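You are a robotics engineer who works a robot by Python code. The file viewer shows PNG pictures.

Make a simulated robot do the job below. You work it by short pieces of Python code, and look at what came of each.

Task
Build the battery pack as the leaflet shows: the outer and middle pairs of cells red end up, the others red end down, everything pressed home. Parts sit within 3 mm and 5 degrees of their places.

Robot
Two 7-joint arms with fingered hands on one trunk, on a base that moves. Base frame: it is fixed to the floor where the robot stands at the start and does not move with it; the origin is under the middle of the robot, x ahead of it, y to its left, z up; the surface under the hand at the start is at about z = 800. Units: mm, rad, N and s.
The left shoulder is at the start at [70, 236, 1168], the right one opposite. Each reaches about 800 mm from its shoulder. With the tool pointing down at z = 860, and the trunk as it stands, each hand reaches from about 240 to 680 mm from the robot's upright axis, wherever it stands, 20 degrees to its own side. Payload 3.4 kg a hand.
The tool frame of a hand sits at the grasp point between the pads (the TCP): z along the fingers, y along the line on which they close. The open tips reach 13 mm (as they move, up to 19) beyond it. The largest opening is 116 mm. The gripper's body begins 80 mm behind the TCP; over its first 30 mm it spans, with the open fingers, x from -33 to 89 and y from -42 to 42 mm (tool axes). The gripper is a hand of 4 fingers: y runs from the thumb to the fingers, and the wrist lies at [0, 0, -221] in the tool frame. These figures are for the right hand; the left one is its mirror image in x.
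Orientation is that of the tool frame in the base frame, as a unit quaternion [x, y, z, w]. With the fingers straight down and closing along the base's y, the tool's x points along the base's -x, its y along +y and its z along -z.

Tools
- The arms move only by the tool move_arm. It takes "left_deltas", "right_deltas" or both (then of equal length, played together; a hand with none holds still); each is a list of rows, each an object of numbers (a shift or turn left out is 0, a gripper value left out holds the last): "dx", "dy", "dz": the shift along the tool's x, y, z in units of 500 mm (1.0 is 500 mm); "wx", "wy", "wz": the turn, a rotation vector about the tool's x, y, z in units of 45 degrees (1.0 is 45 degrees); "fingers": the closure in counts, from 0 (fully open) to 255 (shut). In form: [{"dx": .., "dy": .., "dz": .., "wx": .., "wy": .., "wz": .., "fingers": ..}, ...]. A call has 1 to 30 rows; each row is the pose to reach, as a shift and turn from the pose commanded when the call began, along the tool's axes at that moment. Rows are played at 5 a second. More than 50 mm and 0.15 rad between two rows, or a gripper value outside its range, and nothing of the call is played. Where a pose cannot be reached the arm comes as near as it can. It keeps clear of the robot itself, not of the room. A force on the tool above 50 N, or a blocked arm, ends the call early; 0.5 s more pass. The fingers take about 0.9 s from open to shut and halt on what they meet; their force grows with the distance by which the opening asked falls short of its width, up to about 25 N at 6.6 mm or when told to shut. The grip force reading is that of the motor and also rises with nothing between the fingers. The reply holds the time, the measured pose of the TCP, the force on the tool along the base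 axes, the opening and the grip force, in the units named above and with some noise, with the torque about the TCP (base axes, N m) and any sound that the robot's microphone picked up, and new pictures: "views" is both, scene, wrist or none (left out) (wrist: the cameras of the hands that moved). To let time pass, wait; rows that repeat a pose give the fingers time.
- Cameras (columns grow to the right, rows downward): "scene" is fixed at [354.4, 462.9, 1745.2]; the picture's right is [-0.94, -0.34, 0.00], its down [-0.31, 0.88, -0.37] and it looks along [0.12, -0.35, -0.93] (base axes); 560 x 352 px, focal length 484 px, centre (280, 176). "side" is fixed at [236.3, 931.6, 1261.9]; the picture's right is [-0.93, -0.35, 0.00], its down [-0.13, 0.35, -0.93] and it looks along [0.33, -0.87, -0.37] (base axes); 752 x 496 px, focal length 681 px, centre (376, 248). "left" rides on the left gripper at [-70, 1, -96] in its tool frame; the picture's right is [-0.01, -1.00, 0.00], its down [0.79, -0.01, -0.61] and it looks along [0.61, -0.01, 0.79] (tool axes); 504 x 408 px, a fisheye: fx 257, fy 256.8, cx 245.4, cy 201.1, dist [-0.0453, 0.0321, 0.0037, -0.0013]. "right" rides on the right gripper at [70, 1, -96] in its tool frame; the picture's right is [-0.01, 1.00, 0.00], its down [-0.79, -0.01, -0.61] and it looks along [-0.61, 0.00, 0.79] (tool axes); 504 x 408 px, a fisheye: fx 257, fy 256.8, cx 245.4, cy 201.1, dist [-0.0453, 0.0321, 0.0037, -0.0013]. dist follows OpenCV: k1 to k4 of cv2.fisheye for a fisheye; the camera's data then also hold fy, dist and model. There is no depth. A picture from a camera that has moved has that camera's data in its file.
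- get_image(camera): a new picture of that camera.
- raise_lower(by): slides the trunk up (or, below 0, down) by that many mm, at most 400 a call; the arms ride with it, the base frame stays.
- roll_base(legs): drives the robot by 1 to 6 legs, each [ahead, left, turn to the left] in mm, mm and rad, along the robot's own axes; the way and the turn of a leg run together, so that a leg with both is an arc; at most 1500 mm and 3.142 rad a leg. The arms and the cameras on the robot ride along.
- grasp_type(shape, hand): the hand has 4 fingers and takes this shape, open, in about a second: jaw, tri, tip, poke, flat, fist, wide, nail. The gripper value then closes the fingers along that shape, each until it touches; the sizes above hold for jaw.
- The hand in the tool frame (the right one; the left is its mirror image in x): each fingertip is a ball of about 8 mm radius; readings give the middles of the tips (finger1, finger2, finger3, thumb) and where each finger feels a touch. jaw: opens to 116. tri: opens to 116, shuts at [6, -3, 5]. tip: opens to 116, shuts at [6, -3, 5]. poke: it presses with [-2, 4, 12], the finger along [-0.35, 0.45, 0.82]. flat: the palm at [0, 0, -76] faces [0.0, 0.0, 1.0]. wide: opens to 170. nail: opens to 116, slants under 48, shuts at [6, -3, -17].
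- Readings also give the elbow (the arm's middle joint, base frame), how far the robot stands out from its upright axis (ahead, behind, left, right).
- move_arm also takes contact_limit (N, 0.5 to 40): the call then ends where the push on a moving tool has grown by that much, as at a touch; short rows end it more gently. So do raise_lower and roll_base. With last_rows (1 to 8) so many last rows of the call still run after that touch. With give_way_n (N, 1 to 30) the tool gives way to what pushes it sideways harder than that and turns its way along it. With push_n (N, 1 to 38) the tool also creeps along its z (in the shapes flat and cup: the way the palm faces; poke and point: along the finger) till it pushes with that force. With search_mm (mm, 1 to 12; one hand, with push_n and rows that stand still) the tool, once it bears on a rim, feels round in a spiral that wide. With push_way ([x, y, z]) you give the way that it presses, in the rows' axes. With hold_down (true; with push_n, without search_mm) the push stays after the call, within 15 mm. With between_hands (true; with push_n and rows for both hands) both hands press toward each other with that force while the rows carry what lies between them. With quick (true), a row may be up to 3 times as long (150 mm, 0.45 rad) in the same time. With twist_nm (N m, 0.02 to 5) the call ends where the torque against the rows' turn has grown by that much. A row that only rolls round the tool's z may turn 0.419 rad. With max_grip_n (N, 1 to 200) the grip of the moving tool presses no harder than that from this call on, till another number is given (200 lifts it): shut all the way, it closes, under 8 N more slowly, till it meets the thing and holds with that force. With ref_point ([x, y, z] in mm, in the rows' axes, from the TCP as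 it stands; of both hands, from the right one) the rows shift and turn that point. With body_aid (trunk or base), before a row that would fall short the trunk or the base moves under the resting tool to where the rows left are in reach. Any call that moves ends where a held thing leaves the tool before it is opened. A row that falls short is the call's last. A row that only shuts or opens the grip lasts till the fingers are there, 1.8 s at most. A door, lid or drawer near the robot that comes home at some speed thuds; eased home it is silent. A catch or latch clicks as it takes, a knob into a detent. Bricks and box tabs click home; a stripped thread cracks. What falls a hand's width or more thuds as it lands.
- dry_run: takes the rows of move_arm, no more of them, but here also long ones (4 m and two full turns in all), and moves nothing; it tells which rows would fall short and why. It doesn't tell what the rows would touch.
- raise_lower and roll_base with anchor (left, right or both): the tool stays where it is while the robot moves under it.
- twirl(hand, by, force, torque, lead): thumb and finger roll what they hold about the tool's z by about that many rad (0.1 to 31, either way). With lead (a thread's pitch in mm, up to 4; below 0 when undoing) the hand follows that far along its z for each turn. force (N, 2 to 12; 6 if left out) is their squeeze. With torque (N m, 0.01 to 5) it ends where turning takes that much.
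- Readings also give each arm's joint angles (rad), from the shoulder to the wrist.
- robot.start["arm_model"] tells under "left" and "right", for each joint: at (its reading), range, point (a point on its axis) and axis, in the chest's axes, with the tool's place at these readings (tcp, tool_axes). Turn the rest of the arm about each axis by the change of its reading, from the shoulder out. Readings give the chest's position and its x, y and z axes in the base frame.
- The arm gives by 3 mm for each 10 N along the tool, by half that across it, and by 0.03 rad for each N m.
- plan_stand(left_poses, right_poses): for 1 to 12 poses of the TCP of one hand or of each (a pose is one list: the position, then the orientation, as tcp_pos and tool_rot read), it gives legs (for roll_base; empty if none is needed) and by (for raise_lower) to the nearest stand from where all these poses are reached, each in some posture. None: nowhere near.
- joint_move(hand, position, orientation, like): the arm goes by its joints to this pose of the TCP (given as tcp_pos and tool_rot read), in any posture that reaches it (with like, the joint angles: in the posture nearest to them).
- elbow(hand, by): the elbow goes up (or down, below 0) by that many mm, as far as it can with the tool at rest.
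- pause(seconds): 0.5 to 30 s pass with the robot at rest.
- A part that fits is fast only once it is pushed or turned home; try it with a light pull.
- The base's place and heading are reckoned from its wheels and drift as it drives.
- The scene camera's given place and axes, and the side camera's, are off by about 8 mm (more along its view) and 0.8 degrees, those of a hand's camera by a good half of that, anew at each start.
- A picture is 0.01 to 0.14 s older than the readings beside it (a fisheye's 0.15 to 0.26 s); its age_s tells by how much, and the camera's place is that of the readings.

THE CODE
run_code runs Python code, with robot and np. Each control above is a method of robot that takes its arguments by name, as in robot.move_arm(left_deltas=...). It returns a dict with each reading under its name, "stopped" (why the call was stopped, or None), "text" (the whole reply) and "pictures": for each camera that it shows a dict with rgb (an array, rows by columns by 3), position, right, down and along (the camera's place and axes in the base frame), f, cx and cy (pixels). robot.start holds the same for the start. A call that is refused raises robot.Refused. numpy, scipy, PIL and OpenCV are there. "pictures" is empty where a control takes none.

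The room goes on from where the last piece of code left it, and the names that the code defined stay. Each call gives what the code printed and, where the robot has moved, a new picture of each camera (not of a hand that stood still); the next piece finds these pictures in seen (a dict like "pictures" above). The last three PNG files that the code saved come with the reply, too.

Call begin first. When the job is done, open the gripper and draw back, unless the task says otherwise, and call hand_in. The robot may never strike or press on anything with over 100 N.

Request:
begin()

```text
The code runs in /workdir/runs/start0.
clock: 0.0
left_tcp_pos: [384.5, 419.4, 1065.1]
left_tool_rot: [0.0, 1.0, 0.0, 0.0]
left_ft_force: [-0.4, 0.2, 0.0]
left_torque: [0.02, -0.04, -0.01]
left_finger_gap: 115.9
left_finger_force: 0.1
left_shape: jaw
left_fingertips: [[-18.4, 65.9, 5.6], [19.0, 65.5, 4.8], [19.9, -66.2, 4.5], [-19.5, -65.9, 4.8]]
left_joint angles: [0.827, 1.45, -0.396, 1.913, -1.501, 2.007, -1.143]
left_elbow: [119.2, 505.4, 1156.7]
right_tcp_pos: [532.7, -3.7, 1145.2]
right_tool_rot: [0.0, 1.0, -0.001, -0.001]
right_ft_force: [0.2, -0.4, 0.1]
right_torque: [-0.01, 0.0, 0.03]
right_finger_gap: 115.9
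right_finger_force: 0.1
right_shape: jaw
right_fingertips: [[18.7, 66.2, 4.7], [-19.0, 66.3, 5.6], [-18.9, -66.5, 4.8], [18.9, -66.1, 5.3]]
right_joint angles: [2.11, -0.017, -1.854, 0.817, -0.986, 1.74, 2.379]
right_elbow: [309.0, -204.3, 1302.0]
trunk travel left (down, up): [-675.0, 265.0]
robot x, y, heading: [-2.6, -2.1, 0.006]
stands out: [584.0, 263.0, 572.0, 292.0]
chest position: [3.4, 2.4, 1168.3]
chest axes: [[1.0, 0.0, -0.0026], [0.0, 1.0, -0.0017], [0.0026, 0.0017, 1.0]]
at 0 s; pictures: scene, right, left, side
```

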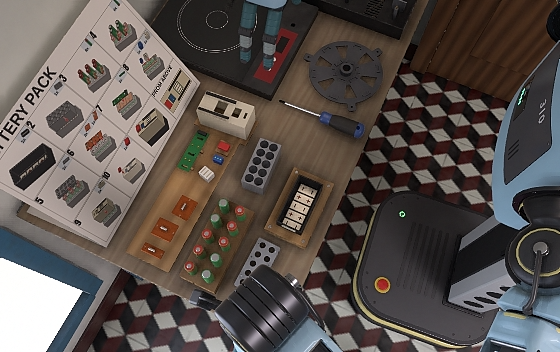

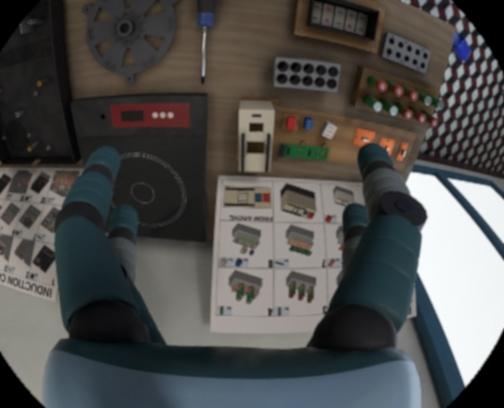

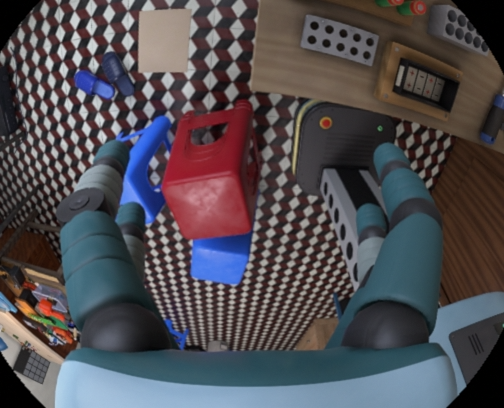

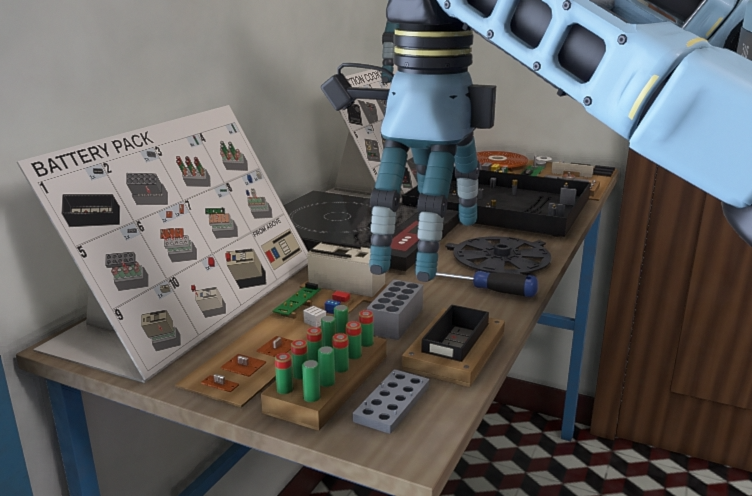

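```python
from PIL import Image
import cv2, json
S=robot.start
print(S.keys())
for k,v in S['pictures'].items():
    print(k,{a:(b if a!='rgb' else b.shape) for a,b in v.items()})
print(S['arm_model'])
def sv(name,rgb,box=None,s=2):
    im=Image.fromarray(np.asarray(rgb).astype(np.uint8))
    if box: im=im.crop(box)
    im=im.resize((int(im.width*s),int(im.height*s)),Image.BICUBIC)
    im.save(name)
sv('a.png',S['pictures']['side']['rgb'],(10,90,320,390),4)
sv('b.png',S['pictures']['scene']['rgb'],(0,0,380,330),3.5)
sv('c.png',S['pictures']['side']['rgb'],(170,220,550,450),3.5)
```

```text
dict_keys(['stopped', 'text', 'clock', 'left_tcp_pos', 'left_tool_rot', 'left_ft_force', 'left_torque', 'left_finger_gap', 'left_finger_force', 'left_shape', 'left_fingertips', 'left_joint angles', 'left_elbow', 'right_tcp_pos', 'right_tool_rot', 'right_ft_force', 'right_torque', 'right_finger_gap', 'right_finger_force', 'right_shape', 'right_fingertips', 'right_joint angles', 'right_elbow', 'trunk travel left (down, up)', 'robot x, y, heading', 'stands out', 'chest position', 'chest axes', 'pictures', 'arm_model'])
scene {'position': array([ 354.4,  462.9, 1745.2]), 'right': array([-0.942 , -0.3357,  0.    ]), 'down': array([-0.3119,  0.8753, -0.3695]), 'along': array([ 0.124 , -0.348 , -0.9292]), 'f': 483.6, 'cx': 280.0, 'cy': 176.0, 'age_s': 0.128, 'rgb': (352, 560, 3)}
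right {'position': array([ 464.1,   -3.1, 1241.6]), 'right': array([8.2e-03, 1.0e+00, 7.0e-04]), 'down': array([ 0.7952, -0.007 ,  0.6064]), 'along': array([ 0.6064, -0.0045, -0.7952]), 'f': 257.0, 'cx': 245.4, 'cy': 201.1, 'fy': 256.8, 'dist': array([-0.0453,  0.0321,  0.0037, -0.0013]), 'model': 'fisheye', 'age_s': 0.167, 'rgb': (408, 504, 3)}
left {'position': array([ 455. ,  421.2, 1161.2]), 'right': array([ 0.0091, -1.    ,  0.0018]), 'down': array([-0.795 , -0.0062,  0.6067]), 'along': array([-0.6066, -0.0069, -0.795 ]), 'f': 257.0, 'cx': 245.4, 'cy': 201.1, 'fy': 256.8, 'dist': array([-0.0453,  0.0321,  0.0037, -0.0013]), 'model': 'fisheye', 'age_s': 0.185, 'rgb': (408, 504, 3)}
side {'position': array([ 236.3,  931.6, 1261.9]), 'right': array([-0.9349, -0.3549,  0.    ]), 'down': array([-0.1328,  0.3498, -0.9274]), 'along': array([ 0.3291, -0.867 , -0.3741]), 'f': 681.4, 'cx': 376.0, 'cy': 248.0, 'age_s': 0.117, 'rgb': (496, 752, 3)}
{'left': {'at': [0.82781, 1.44985, -0.39567, 1.91236, -1.50186, 2.00695, -1.14354], 'range': [[-1.15192, 2.96706], [-0.40143, 2.56563], [-2.56563, 2.56563], [0.03491, 2.51327], [-2.86234, 2.86234], [-2.00713, 2.00713], [-3.00197, 3.00197]], 'point': [[67.0, 167.2, 0.5], [67.0, 234.1, 0.7], [74.3, 315.6, -5.9], [117.3, 504.3, -9.0], [208.3, 494.1, 34.2], [378.1, 416.2, 121.9], [378.3, 416.4, 66.9]], 'axis': [[0.0, -1.0, -0.0017], [0.6746, -0.0012, 0.7382], [-0.0891, -0.9928, 0.0798], [0.4162, -0.1099, -0.9026], [-0.8228, 0.3771, -0.4253], [0.4149, 0.9099, 0.0041], [-0.0046, -0.0025, 1.0]], 'slides': [False, False, False, False, False, False, False], 'tcp': [379.1, 416.8, -99.5], 'tool_axes': [[-1.0, 0.0005, -0.0046], [0.0005, 1.0, 0.0025], [0.0046, 0.0025, -1.0]]}, 'right': {'at': [2.1108, -0.01833, -1.85319, 0.81716, -0.98576, 1.74097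, 2.37923], 'range': [[-1.15192, 2.96706], [-0.40143, 2.56563], [-2.56563, 2.56563], [0.03491, 2.51327], [-2.86234, 2.86234], [-2.00713, 2.00713], [-3.00197, 3.00197]], 'point': [[67.0, -171.1, 0.0], [67.0, -238.0, -0.1], [137.2, -236.6, 42.2], [304.8, -205.7, 134.0], [386.2, -155.0, 166.5], [526.5, -8.0, 202.4], [526.8, -7.9, 147.4]], 'axis': [[0.0, -1.0, -0.0017], [0.5164, 0.0014, -0.8563], [0.8562, 0.0175, 0.5163], [-0.5003, 0.2773, 0.8202], [0.6799, 0.7124, 0.1739], [-0.7233, 0.6906, -0.0014], [0.0042, 0.0023, -1.0]], 'slides': [False, False, False, False, False, False, False], 'tcp': [527.5, -7.5, -19.0], 'tool_axes': [[-1.0, 0.0, -0.0042], [0.0, 1.0, 0.0023], [0.0042, 0.0023, -1.0]]}}
at 0 s; pictures: a.png, b.png, c.png
```

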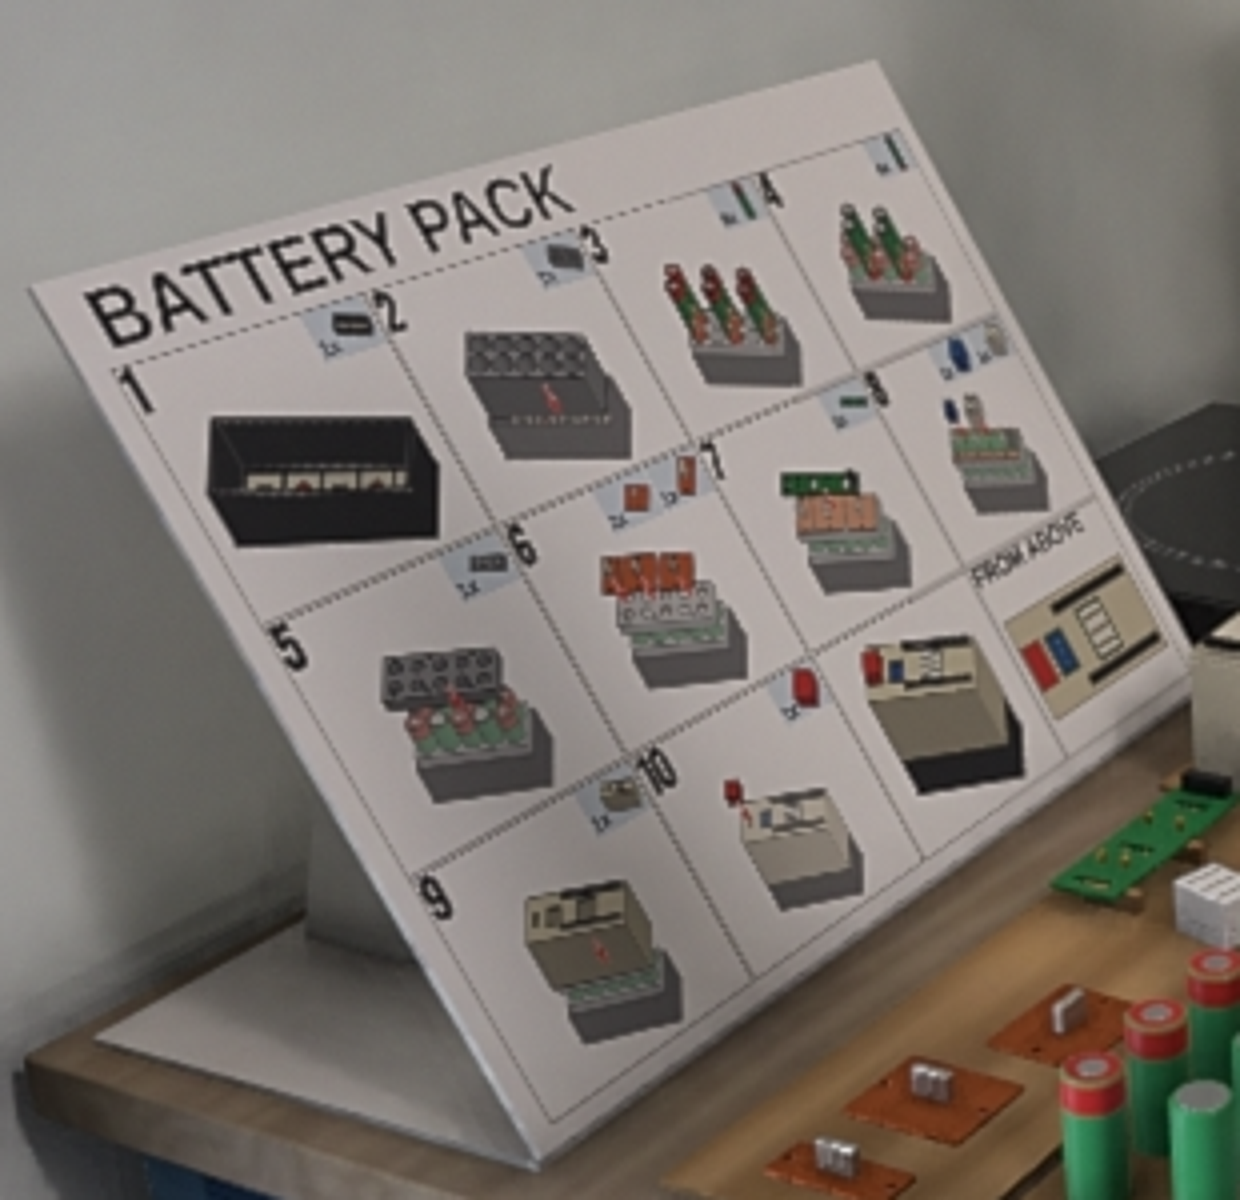

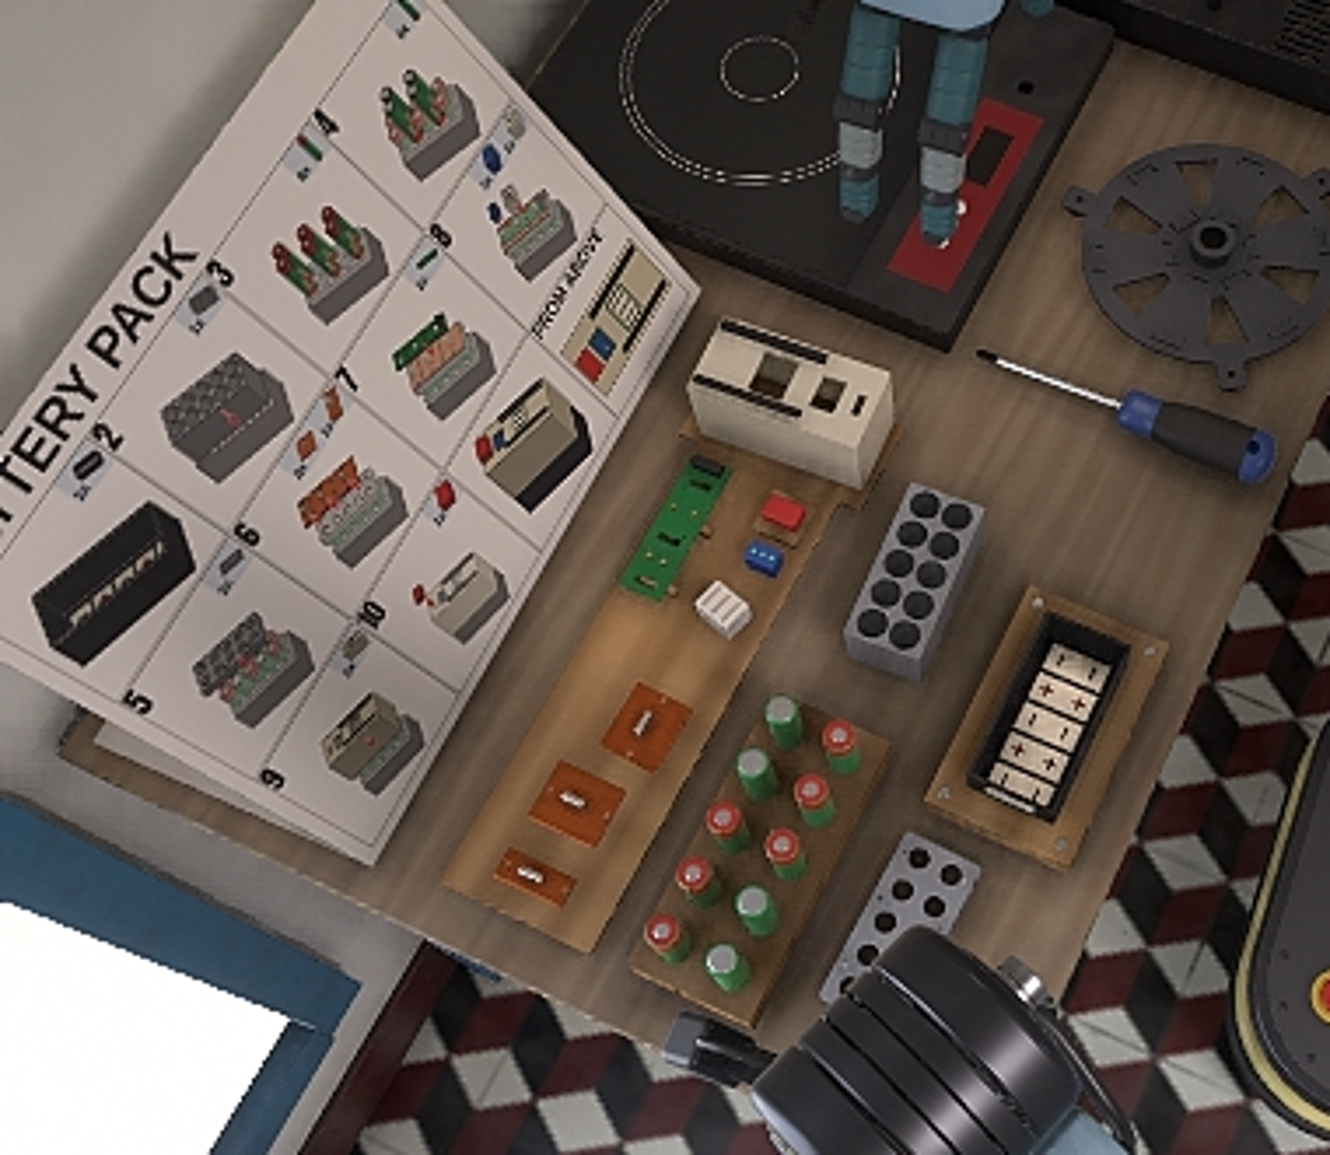

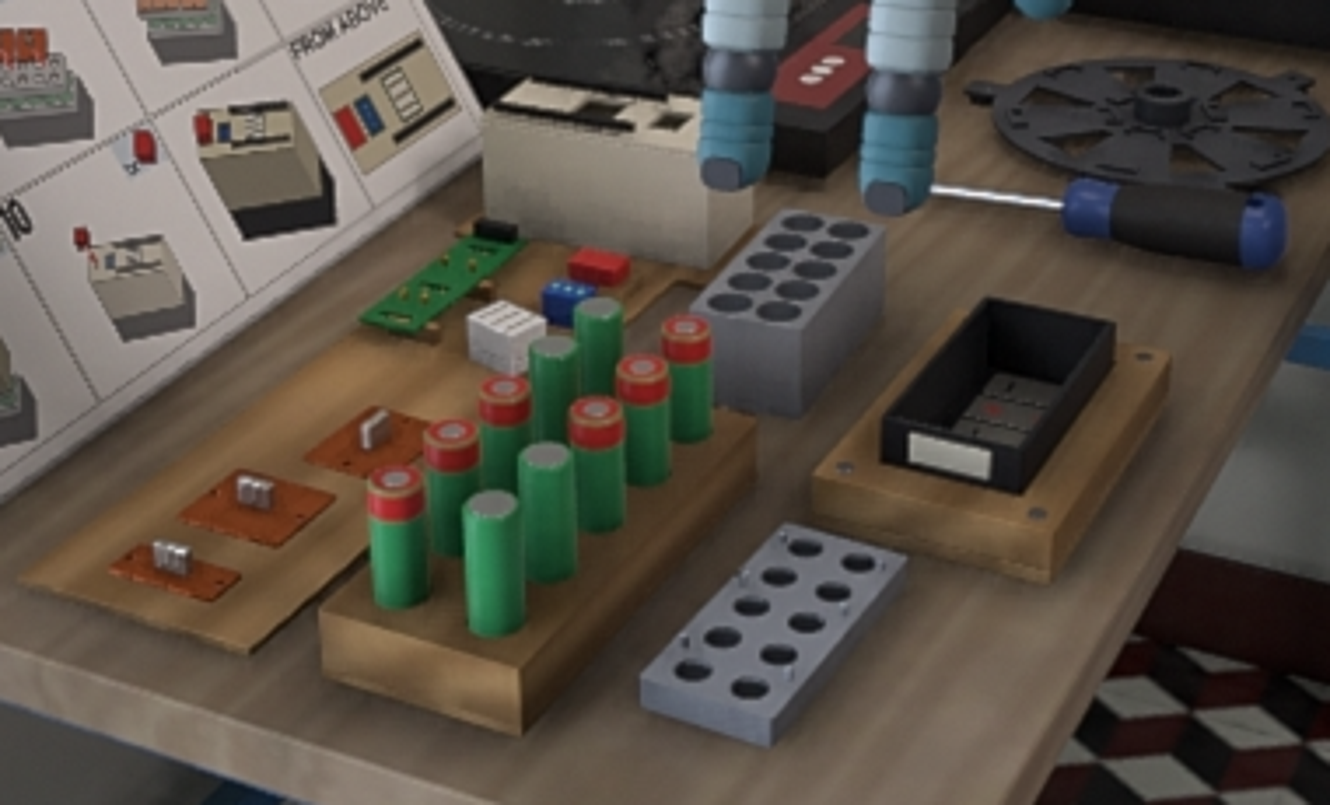

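```python
from scipy.spatial.transform import Rotation as Rot
import time
np.set_printoptions(precision=2,suppress=True,linewidth=150)
def ray(c,u,v):
    if c.get('model')=='fisheye':
        K=np.array([[c['f'],0,c['cx']],[0,c['fy'],c['cy']],[0,0,1.]])
        x=(u-c['cx'])/c['f']; y=(v-c['cy'])/c['fy']; rd=np.hypot(x,y); th=rd; k=c['dist']
        for _ in range(20):
            t2=th*th
            fv=th*(1+k[0]*t2+k[1]*t2**2+k[2]*t2**3+k[3]*t2**4)-rd
            df=1+3*k[0]*t2+5*k[1]*t2**2+7*k[2]*t2**3+9*k[3]*t2**4
            th-=fv/df
        s=np.sin(th)/max(rd,1e-9)
        d=x*s*c['right']+y*s*c['down']+np.cos(th)*c['along']
    else:
        d=(u-c['cx'])/c['f']*c['right']+(v-c['cy'])/c['f']*c['down']+c['along']
    return d/np.linalg.norm(d)
def proj(c,P):
    P=np.asarray(P,float); d=P-c['position']
    x=d@c['right'];y=d@c['down'];z=d@c['along']
    if c.get('model')=='fisheye':
        r=np.hypot(x,y); th=np.arctan2(r,z); k=c['dist']; t2=th*th
        rd=th*(1+k[0]*t2+k[1]*t2**2+k[2]*t2**3+k[3]*t2**4)
        s=rd/np.maximum(r,1e-9)
        return np.stack([c['cx']+c['f']*x*s,c['cy']+c['fy']*y*s],-1)
    return np.stack([c['cx']+c['f']*x/z,c['cy']+c['f']*y/z],-1)
def onz(c,u,v,z):
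    d=ray(c,u,v); t=(z-c['position'][2])/d[2]; return c['position']+t*d
def tri(obs):
    A=np.zeros((3,3));b=np.zeros(3)
    for c,u,v in obs:
        d=ray(c,u,v);M=np.eye(3)-np.outer(d,d);A+=M;b+=M@c['position']
    P=np.linalg.solve(A,b)
    return P,[float(np.linalg.norm(np.cross(P-c['position'],ray(c,u,v)))) for c,u,v in obs]
sc=S['pictures']['scene'];sd=S['pictures']['side']
pts={'fix near-left screw':((1062/3.5,845/3.5),(170+1038/3.5,220+513/3.5)),
'fix far-left screw':((944/3.5,793/3.5),(170+845/3.5,220+467/3.5)),
'fix near-right screw':((1150/3.5,650/3.5),(170+1144/3.5,220+356/3.5)),
'cell red far left':((662/3.5,932/3.5),(170+396/3.5,220+478/3.5)),
'cell gr near left':((722/3.5,962/3.5),(170+491/3.5,220+503/3.5)),
'cell red near right':((840/3.5,737/3.5),(170+686/3.5,220+325/3.5)),
'red':((783/3.5,508/3.5),(170+598/3.5,220+260/3.5)),
'white':((722/3.5,603/3.5),(170+507/3.5,220+318/3.5)),
'bar narrow':((530/3.5,874/3.5),(170+172/3.5,220+546/3.5)),
'holder hole':((904/3.5,634/3.5),(170+779/3.5,220+311/3.5)),
'leaf bl':((374/3.5,864/3.5),(10+540/4,90+1168/4)),
'leaf br':((700/3.5,290/3.5),(10+1225/4,90+700/4)),
}
for k,(a,b) in pts.items():
    print(k,*tri([(sc,*a),(sd,*b)]))
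print(onz(sc,0,0,800))
```

```text
fix near-left screw [387.06 230.75 821.86] [1.4750933843463216, 1.475093384346462]
fix far-left screw [459.14 224.48 821.43] [1.6614378986053502, 1.6614378986052734]
fix near-right screw [375.9  103.42 821.27] [1.3386389426688654, 1.3386389426689773]
cell red far left [566.52 355.57 867.73] [1.3460229945515574, 1.3460229945517483]
cell gr near left [531.08 359.6  868.58] [1.2276122087731711, 1.2276122087730734]
cell red near right [518.4  226.14 868.11] [0.8938086321904747, 0.8938086321904702]
red [614.    87.85 814.77] [0.9221517856720821, 0.922151785672213]
white [623.06 159.24 819.65] [1.1376072083781268, 1.1376072083780453]
bar narrow [662.05 343.91 813.95] [1.3331495864299072, 1.3331495864297203]
holder hole [511.4  147.67 837.53] [1.5929945637174265, 1.5929945637174088]
leaf bl [753.95 366.63 798.03] [0.7809833009086343, 0.780983300908737]
leaf br [727.57 -52.38 789.25] [5.645519376823984, 5.64551937682423]
[1285.56  -98.69  800.  ]
at 0 s; pictures: none, as the robot has not moved
```

```python
rc=S['pictures']['right']
print('leaf tr',*tri([(sd,229,105),(rc,210,332)]))
print('leaf br',*tri([(sc,200,83),(rc,218,177)]))
print('leaf tl',*tri([(sd,17,162.5),(rc,416,316)]))
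last=dict(S)
def upd(r):
    global last
    last=r
    return r
def pose(h):
    return np.array(last[h+'_tcp_pos'],float),Rot.from_quat(last[h+'_tool_rot'])
def Rdown(yaw_deg=0,tilt=None):
    # yaw 0: tool x=-X, y=+Y
    R=Rot.from_euler('z',yaw_deg,degrees=True)*Rot.from_quat([0,1,0,0])
    return R
def mkrows(h,P,R=None,step=40,rstep=0.13,fingers=None,nmin=1,ref=None):
    p0,R0=pose(h) if ref is None else ref
    if R is None: R=R0
    d=R0.inv().apply(np.asarray(P,float)-p0); w=(R0.inv()*R).as_rotvec()
    n=max(nmin,int(np.ceil(np.linalg.norm(d)/step)),int(np.ceil(np.linalg.norm(w)/rstep)))
    rows=[]
    for i in range(1,n+1):
        a=i/n
        r=dict(zip(['dx','dy','dz','wx','wy','wz'],[float(x) for x in np.r_[d*a/500,w*a/(np.pi/4)]]))
        if fingers is not None: r['fingers']=fingers
        rows.append(r)
    return rows
def rep(h,r=None):
    r=r or last
    p=np.array(r[h+'_tcp_pos']);R=Rot.from_quat(r[h+'_tool_rot'])
    e=(R*Rot.from_quat([0,1,0,0]).inv()).as_euler('zyx',degrees=True)
    print(f"[{r['clock']}] {h} p={p} yaw/ty/tx={e} F={r[h+'_ft_force']} T={r[h+'_torque']} gap={r[h+'_finger_gap']} gf={r[h+'_finger_force']} stop={r['stopped']}", *[f"{k}={v}" for k,v in r.items() if 'sound' in k or 'hear' in k or 'touch' in k])
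def goto(h,P,R=None,step=40,rstep=0.13,fingers=None,quiet=False,nmin=1,**kw):
    while True:
        rows=mkrows(h,P,R,step,rstep,fingers,nmin)
        r=upd(robot.move_arm(**{h+'_deltas':rows[:30]},**kw))
        if len(rows)<=30 or r['stopped']: break
    if not quiet or r['stopped']: rep(h)
    return r
def dry(h,P,R=None):
    rows=mkrows(h,P,R,step=100,rstep=0.4)
    r=robot.dry_run(**{h+'_deltas':rows}); print(r['text']); return r
def img(cam):
    r=robot.get_image(camera=cam); return r['pictures'][cam]
r=robot.get_image(camera='right'); print(r.keys()); print(r['text'])
def tiltR(yaw,pitch):
    # pitch>0: fingers point forward (along the yawed +X)
    return Rot.from_euler('z',yaw,degrees=True)*Rot.from_euler('y',-pitch,degrees=True)*Rot.from_quat([0,1,0,0])
print(tiltR(0,20).apply([0,0,1]))
dry('right',[700,40,1000],tiltR(0,20))
```

```text
leaf tr [ 884.88  -68.29 1058.12] [4.394498805918186, 4.394498805918416]
leaf br [742.98 -59.78 781.  ] [7.108559792509987, 7.1085597925098085]
leaf tl [ 907.79  352.94 1059.06] [3.44681308177572, 3.446813081775786]
dict_keys(['stopped', 'text', 'taken', 'pictures'])
taken
[ 0.34  0.   -0.94]
right hand would fall short: row 2, 3 (row 2: the arm is stretched; short by 37.0 mm and 0.052 rad; no clear posture reaches the last pose from here; it does with the base 100.0 mm ahead and 0.0 to the left; it does with the tool turned by [0.349, -0.367, 0.122] rad about the base axes; with body_aid the robot looks for a place from which the rows are in reach)
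right fingertips at the last pose, as now bent (base frame): [[683.0, 105.0, 991.0], [719.0, 105.0, 1004.0], [719.0, -27.0, 1004.0], [683.0, -27.0, 991.0]]
at 0 s; pictures: scene, side
```

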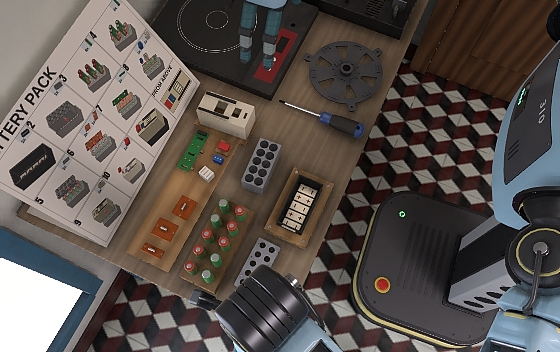

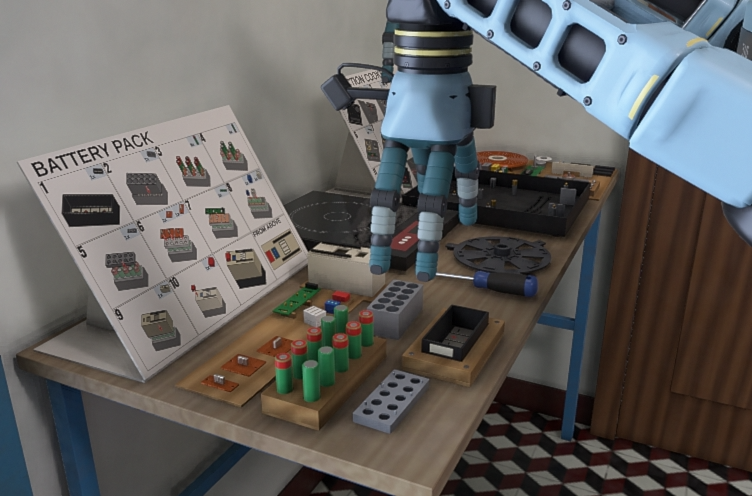

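```python
lc=S['pictures']['left']
print('estop',*tri([(sc,382,285),(lc,326,123)]))
print('led',*tri([(sc,402,213),(lc,380,128)]))
for z in (150,200,250,300):
    print(z,onz(sc,353,290,z),onz(sc,378,205,z),onz(sc,365,245,z),onz(sc,370,318,z))
print('table corner',onz(lc,251,91,800),onz(sd,440,491,800))
print('table edge',onz(sc,310,268,800),onz(sc,380,110,800))
print('leg mid',onz(sd,568,438,0))
for k in ['left','right']:
    print(robot.plan_stand(**{k+'_poses':[[662,344,810,0,1,0,0],[420,165,850,0,1,0,0],[420,165,1000,0,1,0,0],[680,100,810,0,1,0,0],[640,30,950,0,1,0,0]]})['text'])
sv('a.png',lc['rgb'],None,2.5)
sv('b.png',rc['rgb'],(150,0,504,350),3.5)
```

```text
estop [155.25 138.26 310.3 ] [12.357804908614002, 12.357804908614067]
led [156.78 -92.48 311.65] [11.249427875640631, 11.24942787564068]
150 [210.43 161.   150.  ] [ 210.87 -146.67  150.  ] [214.57   4.58 150.  ] [134.74 226.99 150.  ]
200 [214.95 170.47 200.  ] [ 215.37 -127.56  200.  ] [218.95  18.95 200.  ] [141.62 234.39 200.  ]
250 [219.46 179.93 250.  ] [ 219.87 -108.46  250.  ] [223.33  33.31 250.  ] [148.51 241.78 250.  ]
300 [223.97 189.39 300.  ] [224.37 -89.35 300.  ] [227.72  47.68 300.  ] [155.39 249.18 300.  ]
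table corner [374.37 411.97 800.  ] [363.39 423.33 800.  ]
table edge [360.29 271.58 800.  ] [ 324.04 -114.56  800.  ]
leg mid [ 293.42 -802.53    0.  ]
legs: [[150.0, -75.0, 0.0], [0.0, 0.0, -0.262]]
by: -300.0
legs: [[225.0, 75.0, 0.0], [0.0, 0.0, 0.524]]
by: -100.0
at 0 s; pictures: scene, side, a.png, b.png
```

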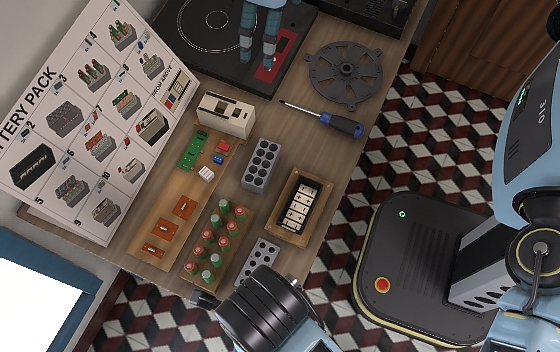

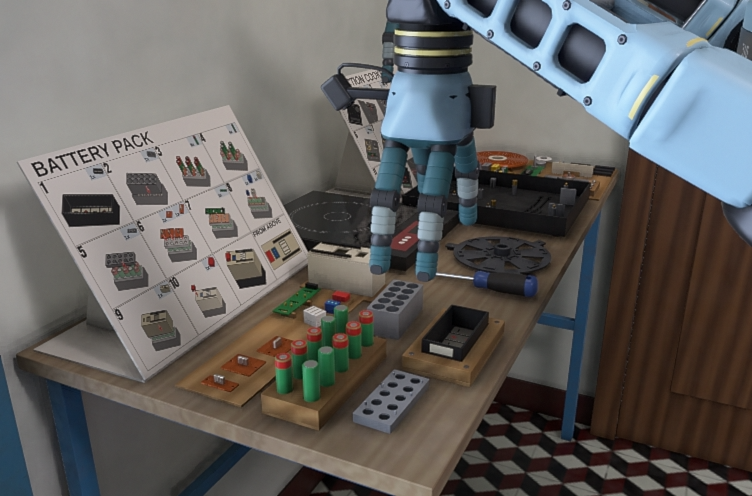

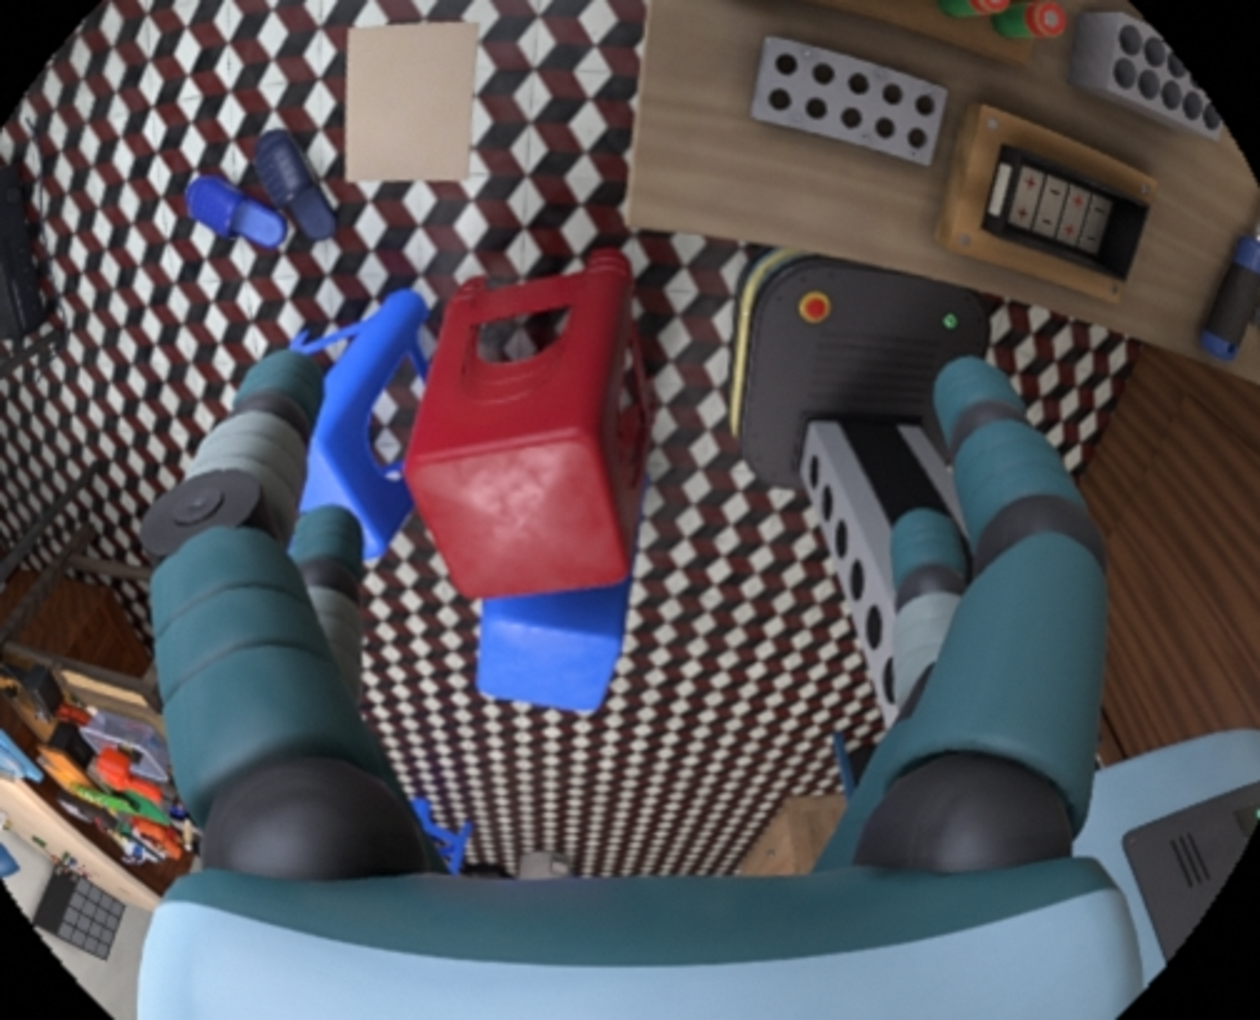

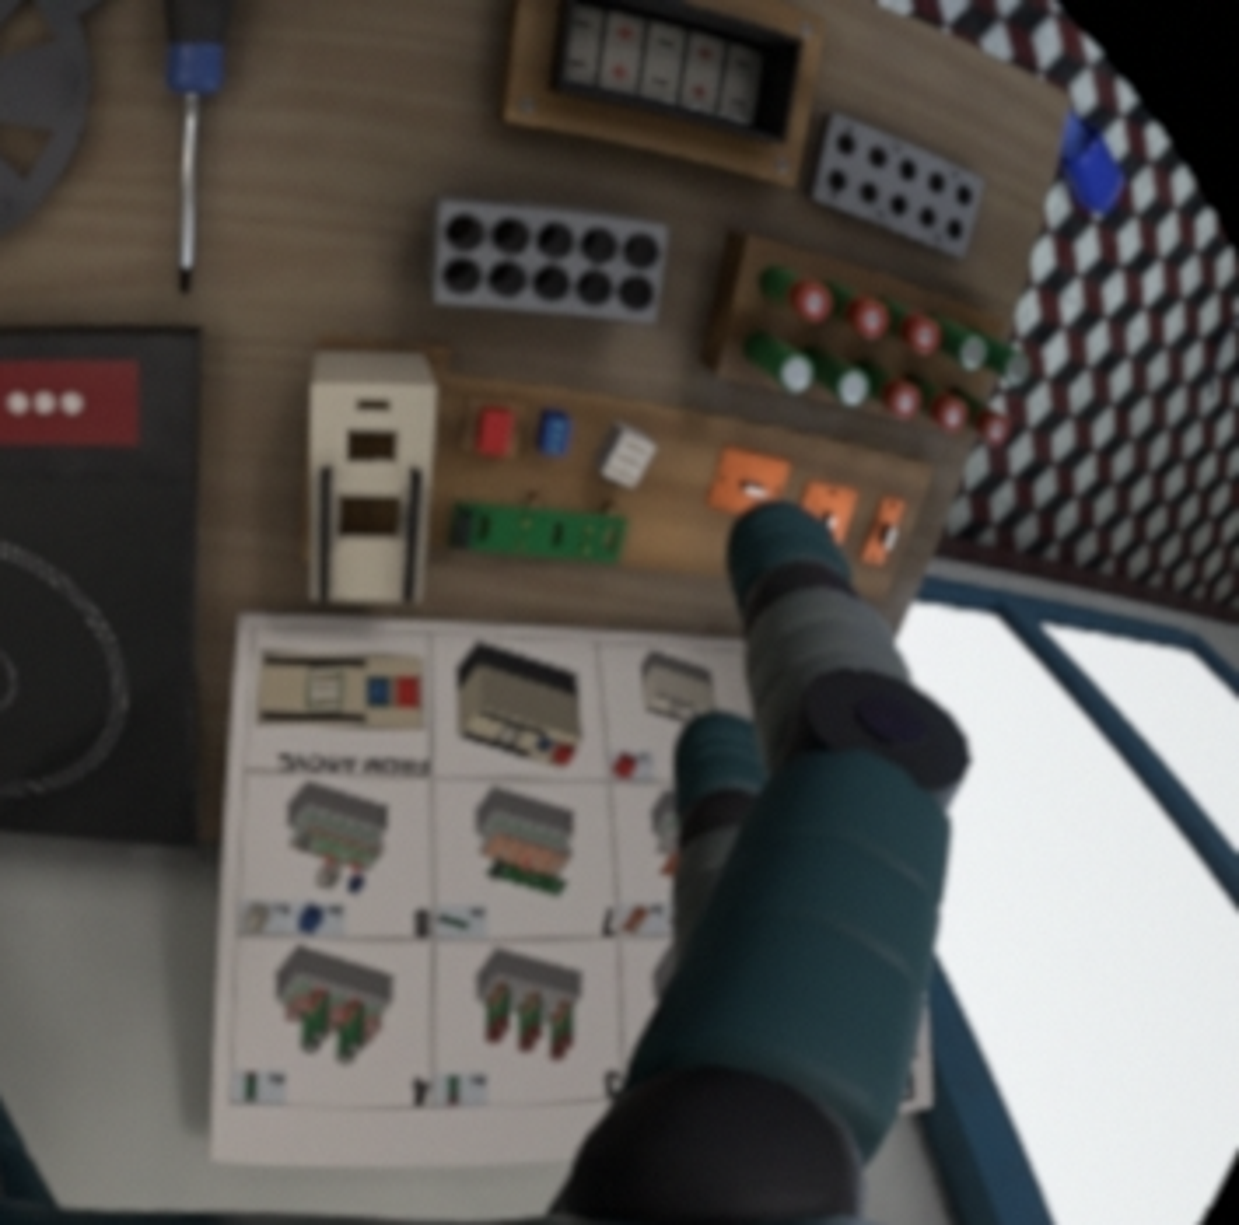

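```python
r=upd(robot.roll_base(legs=[[120,0,0]])); print(r['text'])
dry('right',[720,40,1000],tiltR(0,20))
dry('left',[720,250,1000],tiltR(0,20)*Rot.from_euler('z',179,degrees=True))
dry('left',[720,250,1000],tiltR(0,20)*Rot.from_euler('z',-179,degrees=True))
```

```text
clock: 1.8
left_tcp_pos: [505.6, 420.5, 1064.7]
left_tool_rot: [0.0, 1.0, -0.001, -0.001]
left_ft_force: [-0.5, 0.2, -0.8]
left_torque: [0.01, 0.0, -0.01]
left_finger_gap: 115.9
left_finger_force: 0.0
left_shape: jaw
left_fingertips: [[-18.4, 65.9, 5.6], [19.0, 65.5, 4.8], [19.9, -66.2, 4.5], [-19.5, -65.9, 4.8]]
left_joint angles: [0.829, 1.449, -0.396, 1.911, -1.501, 2.009, -1.143]
left_elbow: [238.5, 507.6, 1154.7]
right_tcp_pos: [654.9, -3.1, 1146.5]
right_tool_rot: [-0.001, 1.0, -0.001, -0.002]
right_ft_force: [0.7, 0.6, -0.7]
right_torque: [-0.01, 0.03, 0.02]
right_finger_gap: 115.9
right_finger_force: 0.0
right_shape: jaw
right_fingertips: [[18.7, 66.2, 4.7], [-19.0, 66.3, 5.6], [-18.9, -66.5, 4.8], [18.9, -66.1, 5.3]]
right_joint angles: [2.11, -0.023, -1.854, 0.81, -0.986, 1.744, 2.377]
right_elbow: [430.1, -202.9, 1301.2]
trunk travel left (down, up): [-675.0, 265.0]
robot x, y, heading: [117.5, 0.7, 0.002]
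stands out: [586.0, 263.0, 573.0, 292.0]
chest position: [124.4, 0.8, 1168.9]
chest axes: [[1.0, 0.0013, -0.0039], [-0.0013, 1.0, -0.0018], [0.0039, 0.0018, 1.0]]
every row is in reach
right fingertips at the last pose, as now bent (base frame): [[702.0, 105.0, 989.0], [737.0, 105.0, 1002.0], [737.0, -27.0, 1002.0], [701.0, -27.0, 989.0]]
left hand would fall short: row 6, 7, 8 (row 6: joint 7 at its end (1 is at the shoulder); short by 16.0 mm and 0.157 rad; another posture of the arm reaches the last pose; with body_aid the robot looks for a place from which the rows are in reach)
left fingertips at the last pose, as now bent (base frame): [[702.0, 183.0, 990.0], [738.0, 183.0, 1003.0], [736.0, 315.0, 1003.0], [700.0, 315.0, 990.0]]
every row is in reach
left fingertips at the last pose, as now bent (base frame): [[700.0, 183.0, 990.0], [736.0, 183.0, 1003.0], [738.0, 315.0, 1004.0], [702.0, 315.0, 991.0]]
at 2 s; pictures: scene, right, left, side
```

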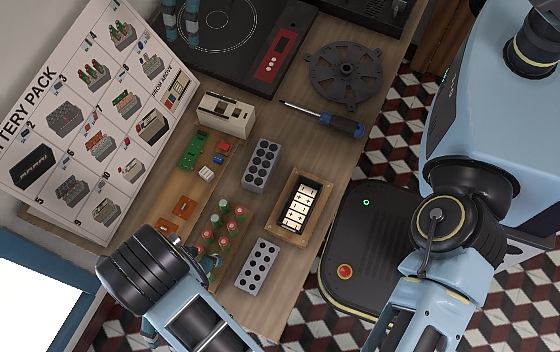

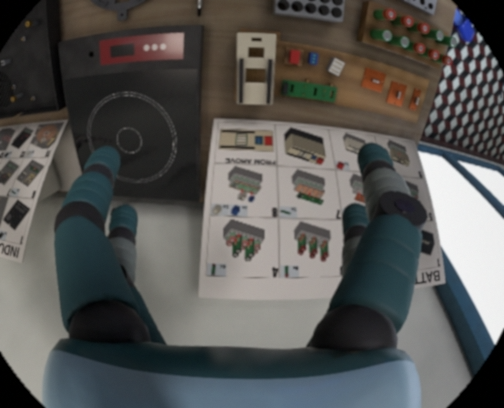

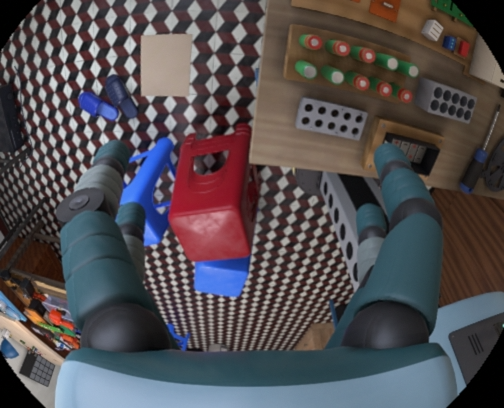

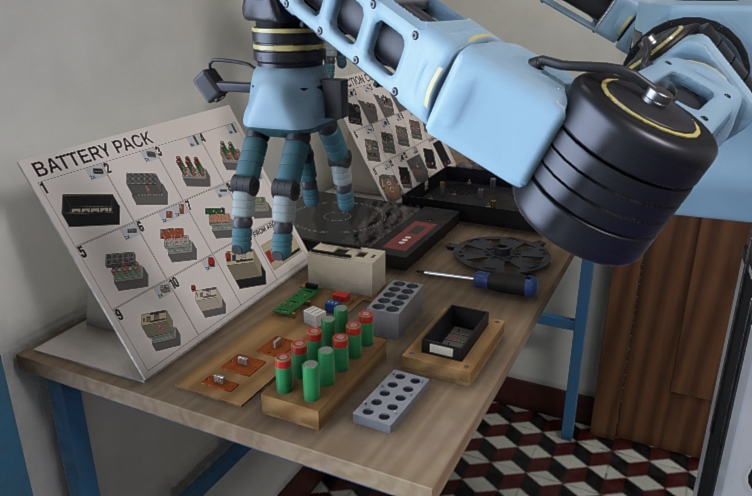

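```python
goto('right',[520,-220,1120],Rdown(0))
def LR(yaw=180,pitch=0):
    # left hand: orientation by yaw (180: camera on the robot's side, looking ahead)
    return Rot.from_euler('z',yaw,degrees=True)*Rot.from_euler('y',pitch,degrees=True)*Rot.from_quat([0,1,0,0])
print(LR(180,20).apply([0,0,1]),LR(180,20).apply([0.61,0,0.79]))
goto('left',[580,330,1040],LR(90,0))
goto('left',[720,250,1000],LR(180,20))
print(last['left_joint angles'])
c=img('left'); sv('a.png',c['rgb'][::-1,::-1],None,2.5)
```

```text
[3.8] right p=[ 519.1 -221.  1114.9] yaw/ty/tx=[ 0.11 -0.11  0.  ] F=[-0.3, 0.4, 0.3] T=[0.03, 0.0, 0.05] gap=115.9 gf=0.1 stop=None
[ 0.34 -0.   -0.94] [ 0.84 -0.   -0.53]
[8.0] left p=[ 578.5  330.9 1040.6] yaw/ty/tx=[89.84  0.16  0.  ] F=[0.3, 0.8, 0.2] T=[0.04, 0.01, -0.01] gap=115.9 gf=0.0 stop=None
[11.1] left p=[ 719.4  247.9 1002. ] yaw/ty/tx=[179.88 -19.92  -0.02] F=[-0.1, -0.5, 0.2] T=[0.0, 0.0, 0.0] gap=115.9 gf=0.1 stop=None
[1.307, 0.784, -1.077, 1.548, -1.991, 1.59, 2.222]
at 11 s; pictures: scene, right, left, side, a.png
```

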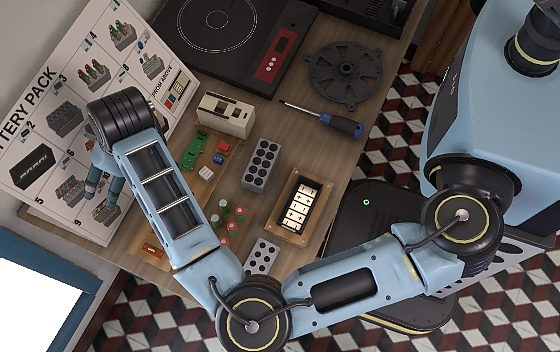

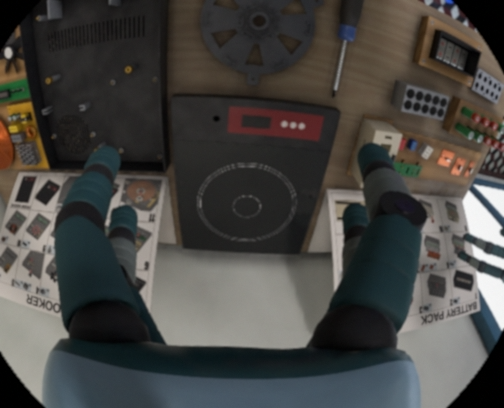

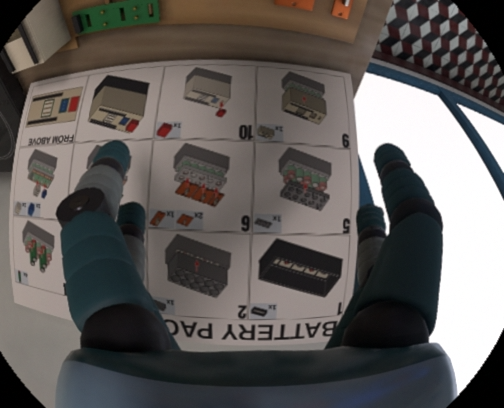

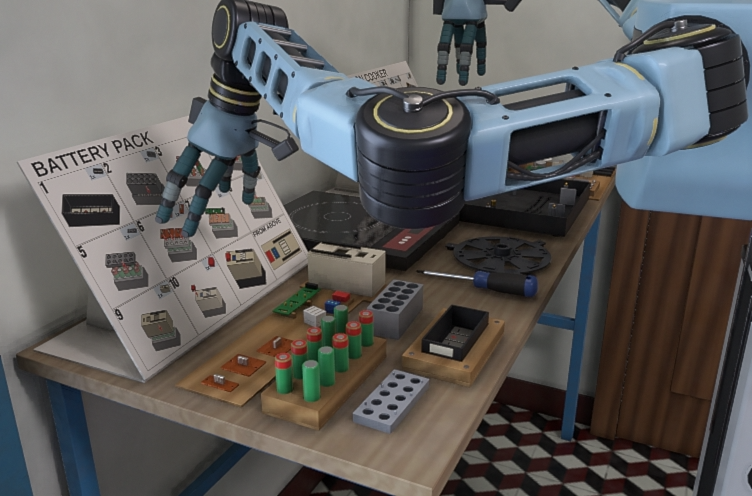

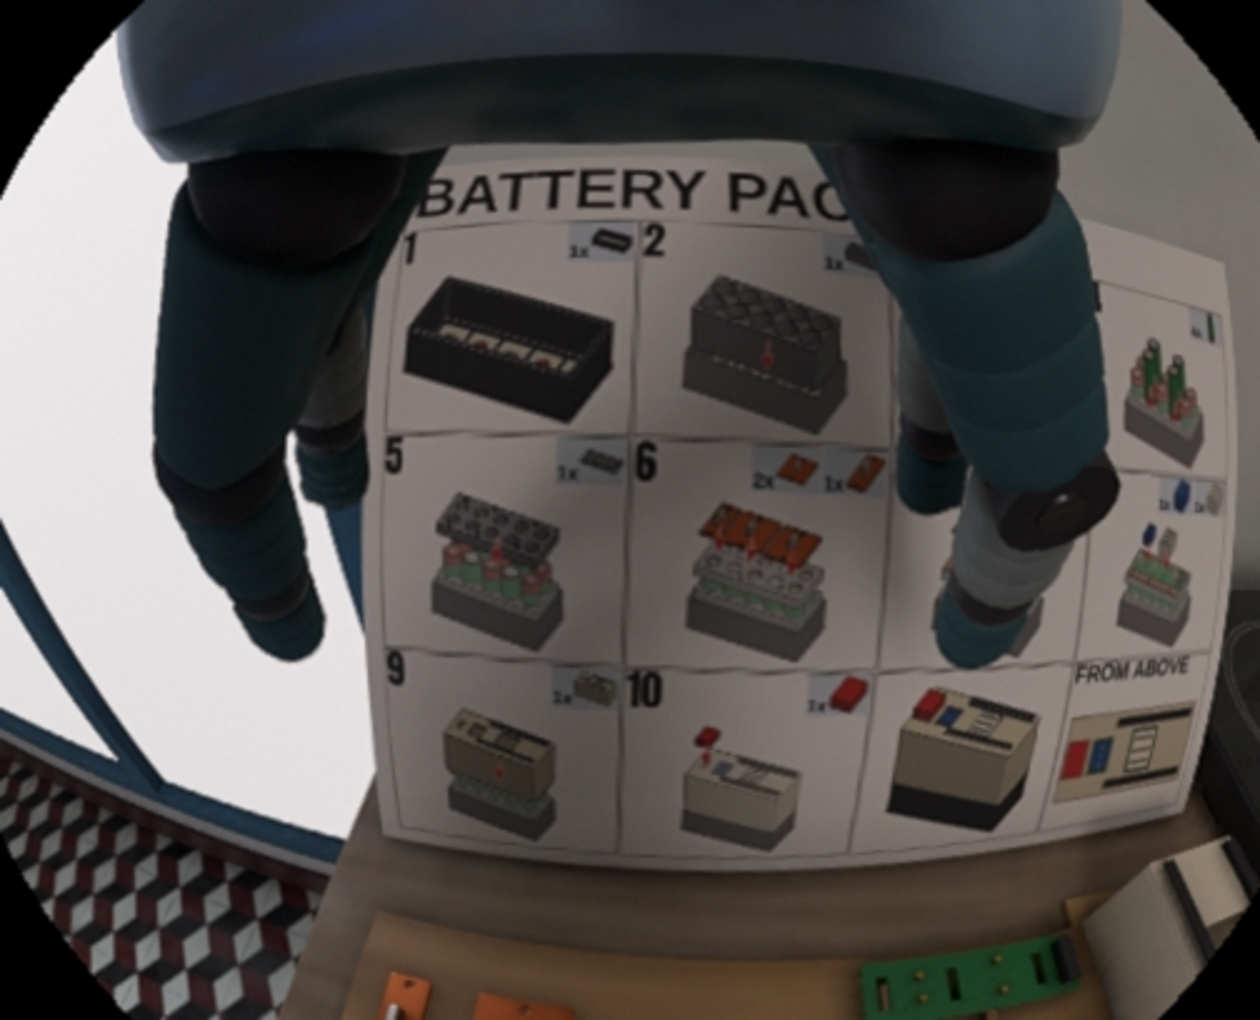

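```python
c1=c
def fl(u,v,s=2.5): return 503-(u/s-0.5+0.5/s),407-(v/s-0.5+0.5/s)
print(tri([(c1,*fl(384,836)),(sd,145,382)]))
print(tri([(c1,*fl(1226,263)),(sd,229,105)]))
print(tri([(c1,*fl(1186,813)),(sc,200,83)]))
print(tri([(c1,*fl(640,222)),(sd,10+373/4,90+295/4)]))
def avg(cam,n=4):
    cs=[img(cam) for _ in range(n)]
    c=dict(cs[-1]); c['rgb']=np.mean([x['rgb'].astype(np.float32) for x in cs],0)
    c['position']=np.mean([x['position'] for x in cs],0)
    for k in ('right','down','along'): 
        v=np.mean([x[k] for x in cs],0); c[k]=v/np.linalg.norm(v)
    c['spread']=np.std([x['position'] for x in cs],0)
    return c
t=time.time();c=avg('left',4);print(time.time()-t,c['spread'],c['position'],last['clock'])
def rect(c,O,U,V,w,h,res=0.2):
    # picture of the plane through O; U to the right, V down; w,h in mm
    a=(np.arange(int(w/res))+0.5)*res-w/2; b=(np.arange(int(h/res))+0.5)*res-h/2
    P=np.asarray(O,float)+a[None,:,None]*np.asarray(U,float)+b[:,None,None]*np.asarray(V,float)
    uv=proj(c,P).astype(np.float32)
    return cv2.remap(np.asarray(c['rgb'],np.float32),uv[...,0],uv[...,1],cv2.INTER_CUBIC)
def save(name,a,gain=1.0,gamma=1.0):
    a=np.clip(np.asarray(a,np.float32)*gain/255,0,1)**gamma*255
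    Image.fromarray(a.astype(np.uint8)).save(name)
```

```text
(array([752.18, 370.01, 801.54]), [2.1829034039342767, 2.1829034039341906])
(array([ 854.77,  -26.11, 1063.6 ]), [0.9510451753471922, 0.9510451753473029])
(array([724.84, -36.26, 816.28]), [2.42008901934921, 2.4200890193489837])
(array([ 871.74,  253.  , 1036.36]), [3.486709688340173, 3.4867096883400075])
5.473021030426025 [0. 0. 0.] [ 622.1  247.8 1066.7] 11.1
at 11 s; pictures: none, as the robot has not moved
```

```python
def lx(y,z): return 722+0.53*(z-800)+0.085*y
nl=np.array([1,-0.085,-0.53]); nl/=np.linalg.norm(nl)
Ul=np.array([-0.085,-1,0]);Ul/=np.linalg.norm(Ul); Vl=np.cross(nl,Ul)
print(Ul,Vl)
Rl=LR(175,22)
def leaf(y,z,d=62): return np.array([lx(y,z),y,z])-nl*d
shots={}
for name,y,z in [('a',255,965),('b',120,945),('c',30,935)]:
    goto('left',leaf(y,z),Rl,step=25,contact_limit=5)
    c=avg('left',3); shots[name]=c
    O=np.array([lx(y,z-25),y,z-25])
    save(name+'.png',rect(c,O,Ul,Vl,240,240,0.2),1.5)
```

```text
[-0.08 -1.    0.  ] [-0.47  0.04 -0.88]
[14.1] left p=[776.6 259.  990.6] yaw/ty/tx=[175.09 -22.21  -1.78] F=[0.4, -0.9, 0.3] T=[0.01, -0.02, 0.02] gap=115.9 gf=0.0 stop=None
[20.9] left p=[752.5 126.2 975. ] yaw/ty/tx=[174.49 -22.09  -1.89] F=[-0.2, 0.5, -1.0] T=[0.0, 0.0, 0.03] gap=115.9 gf=0.0 stop=None
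[25.1] left p=[742.2  34.6 963.7] yaw/ty/tx=[174.5  -21.36  -1.97] F=[0.7, -1.0, -0.2] T=[0.01, 0.01, 0.02] gap=115.9 gf=0.1 stop=None
at 25 s; pictures: scene, left, side, a.png, b.png, c.png
```

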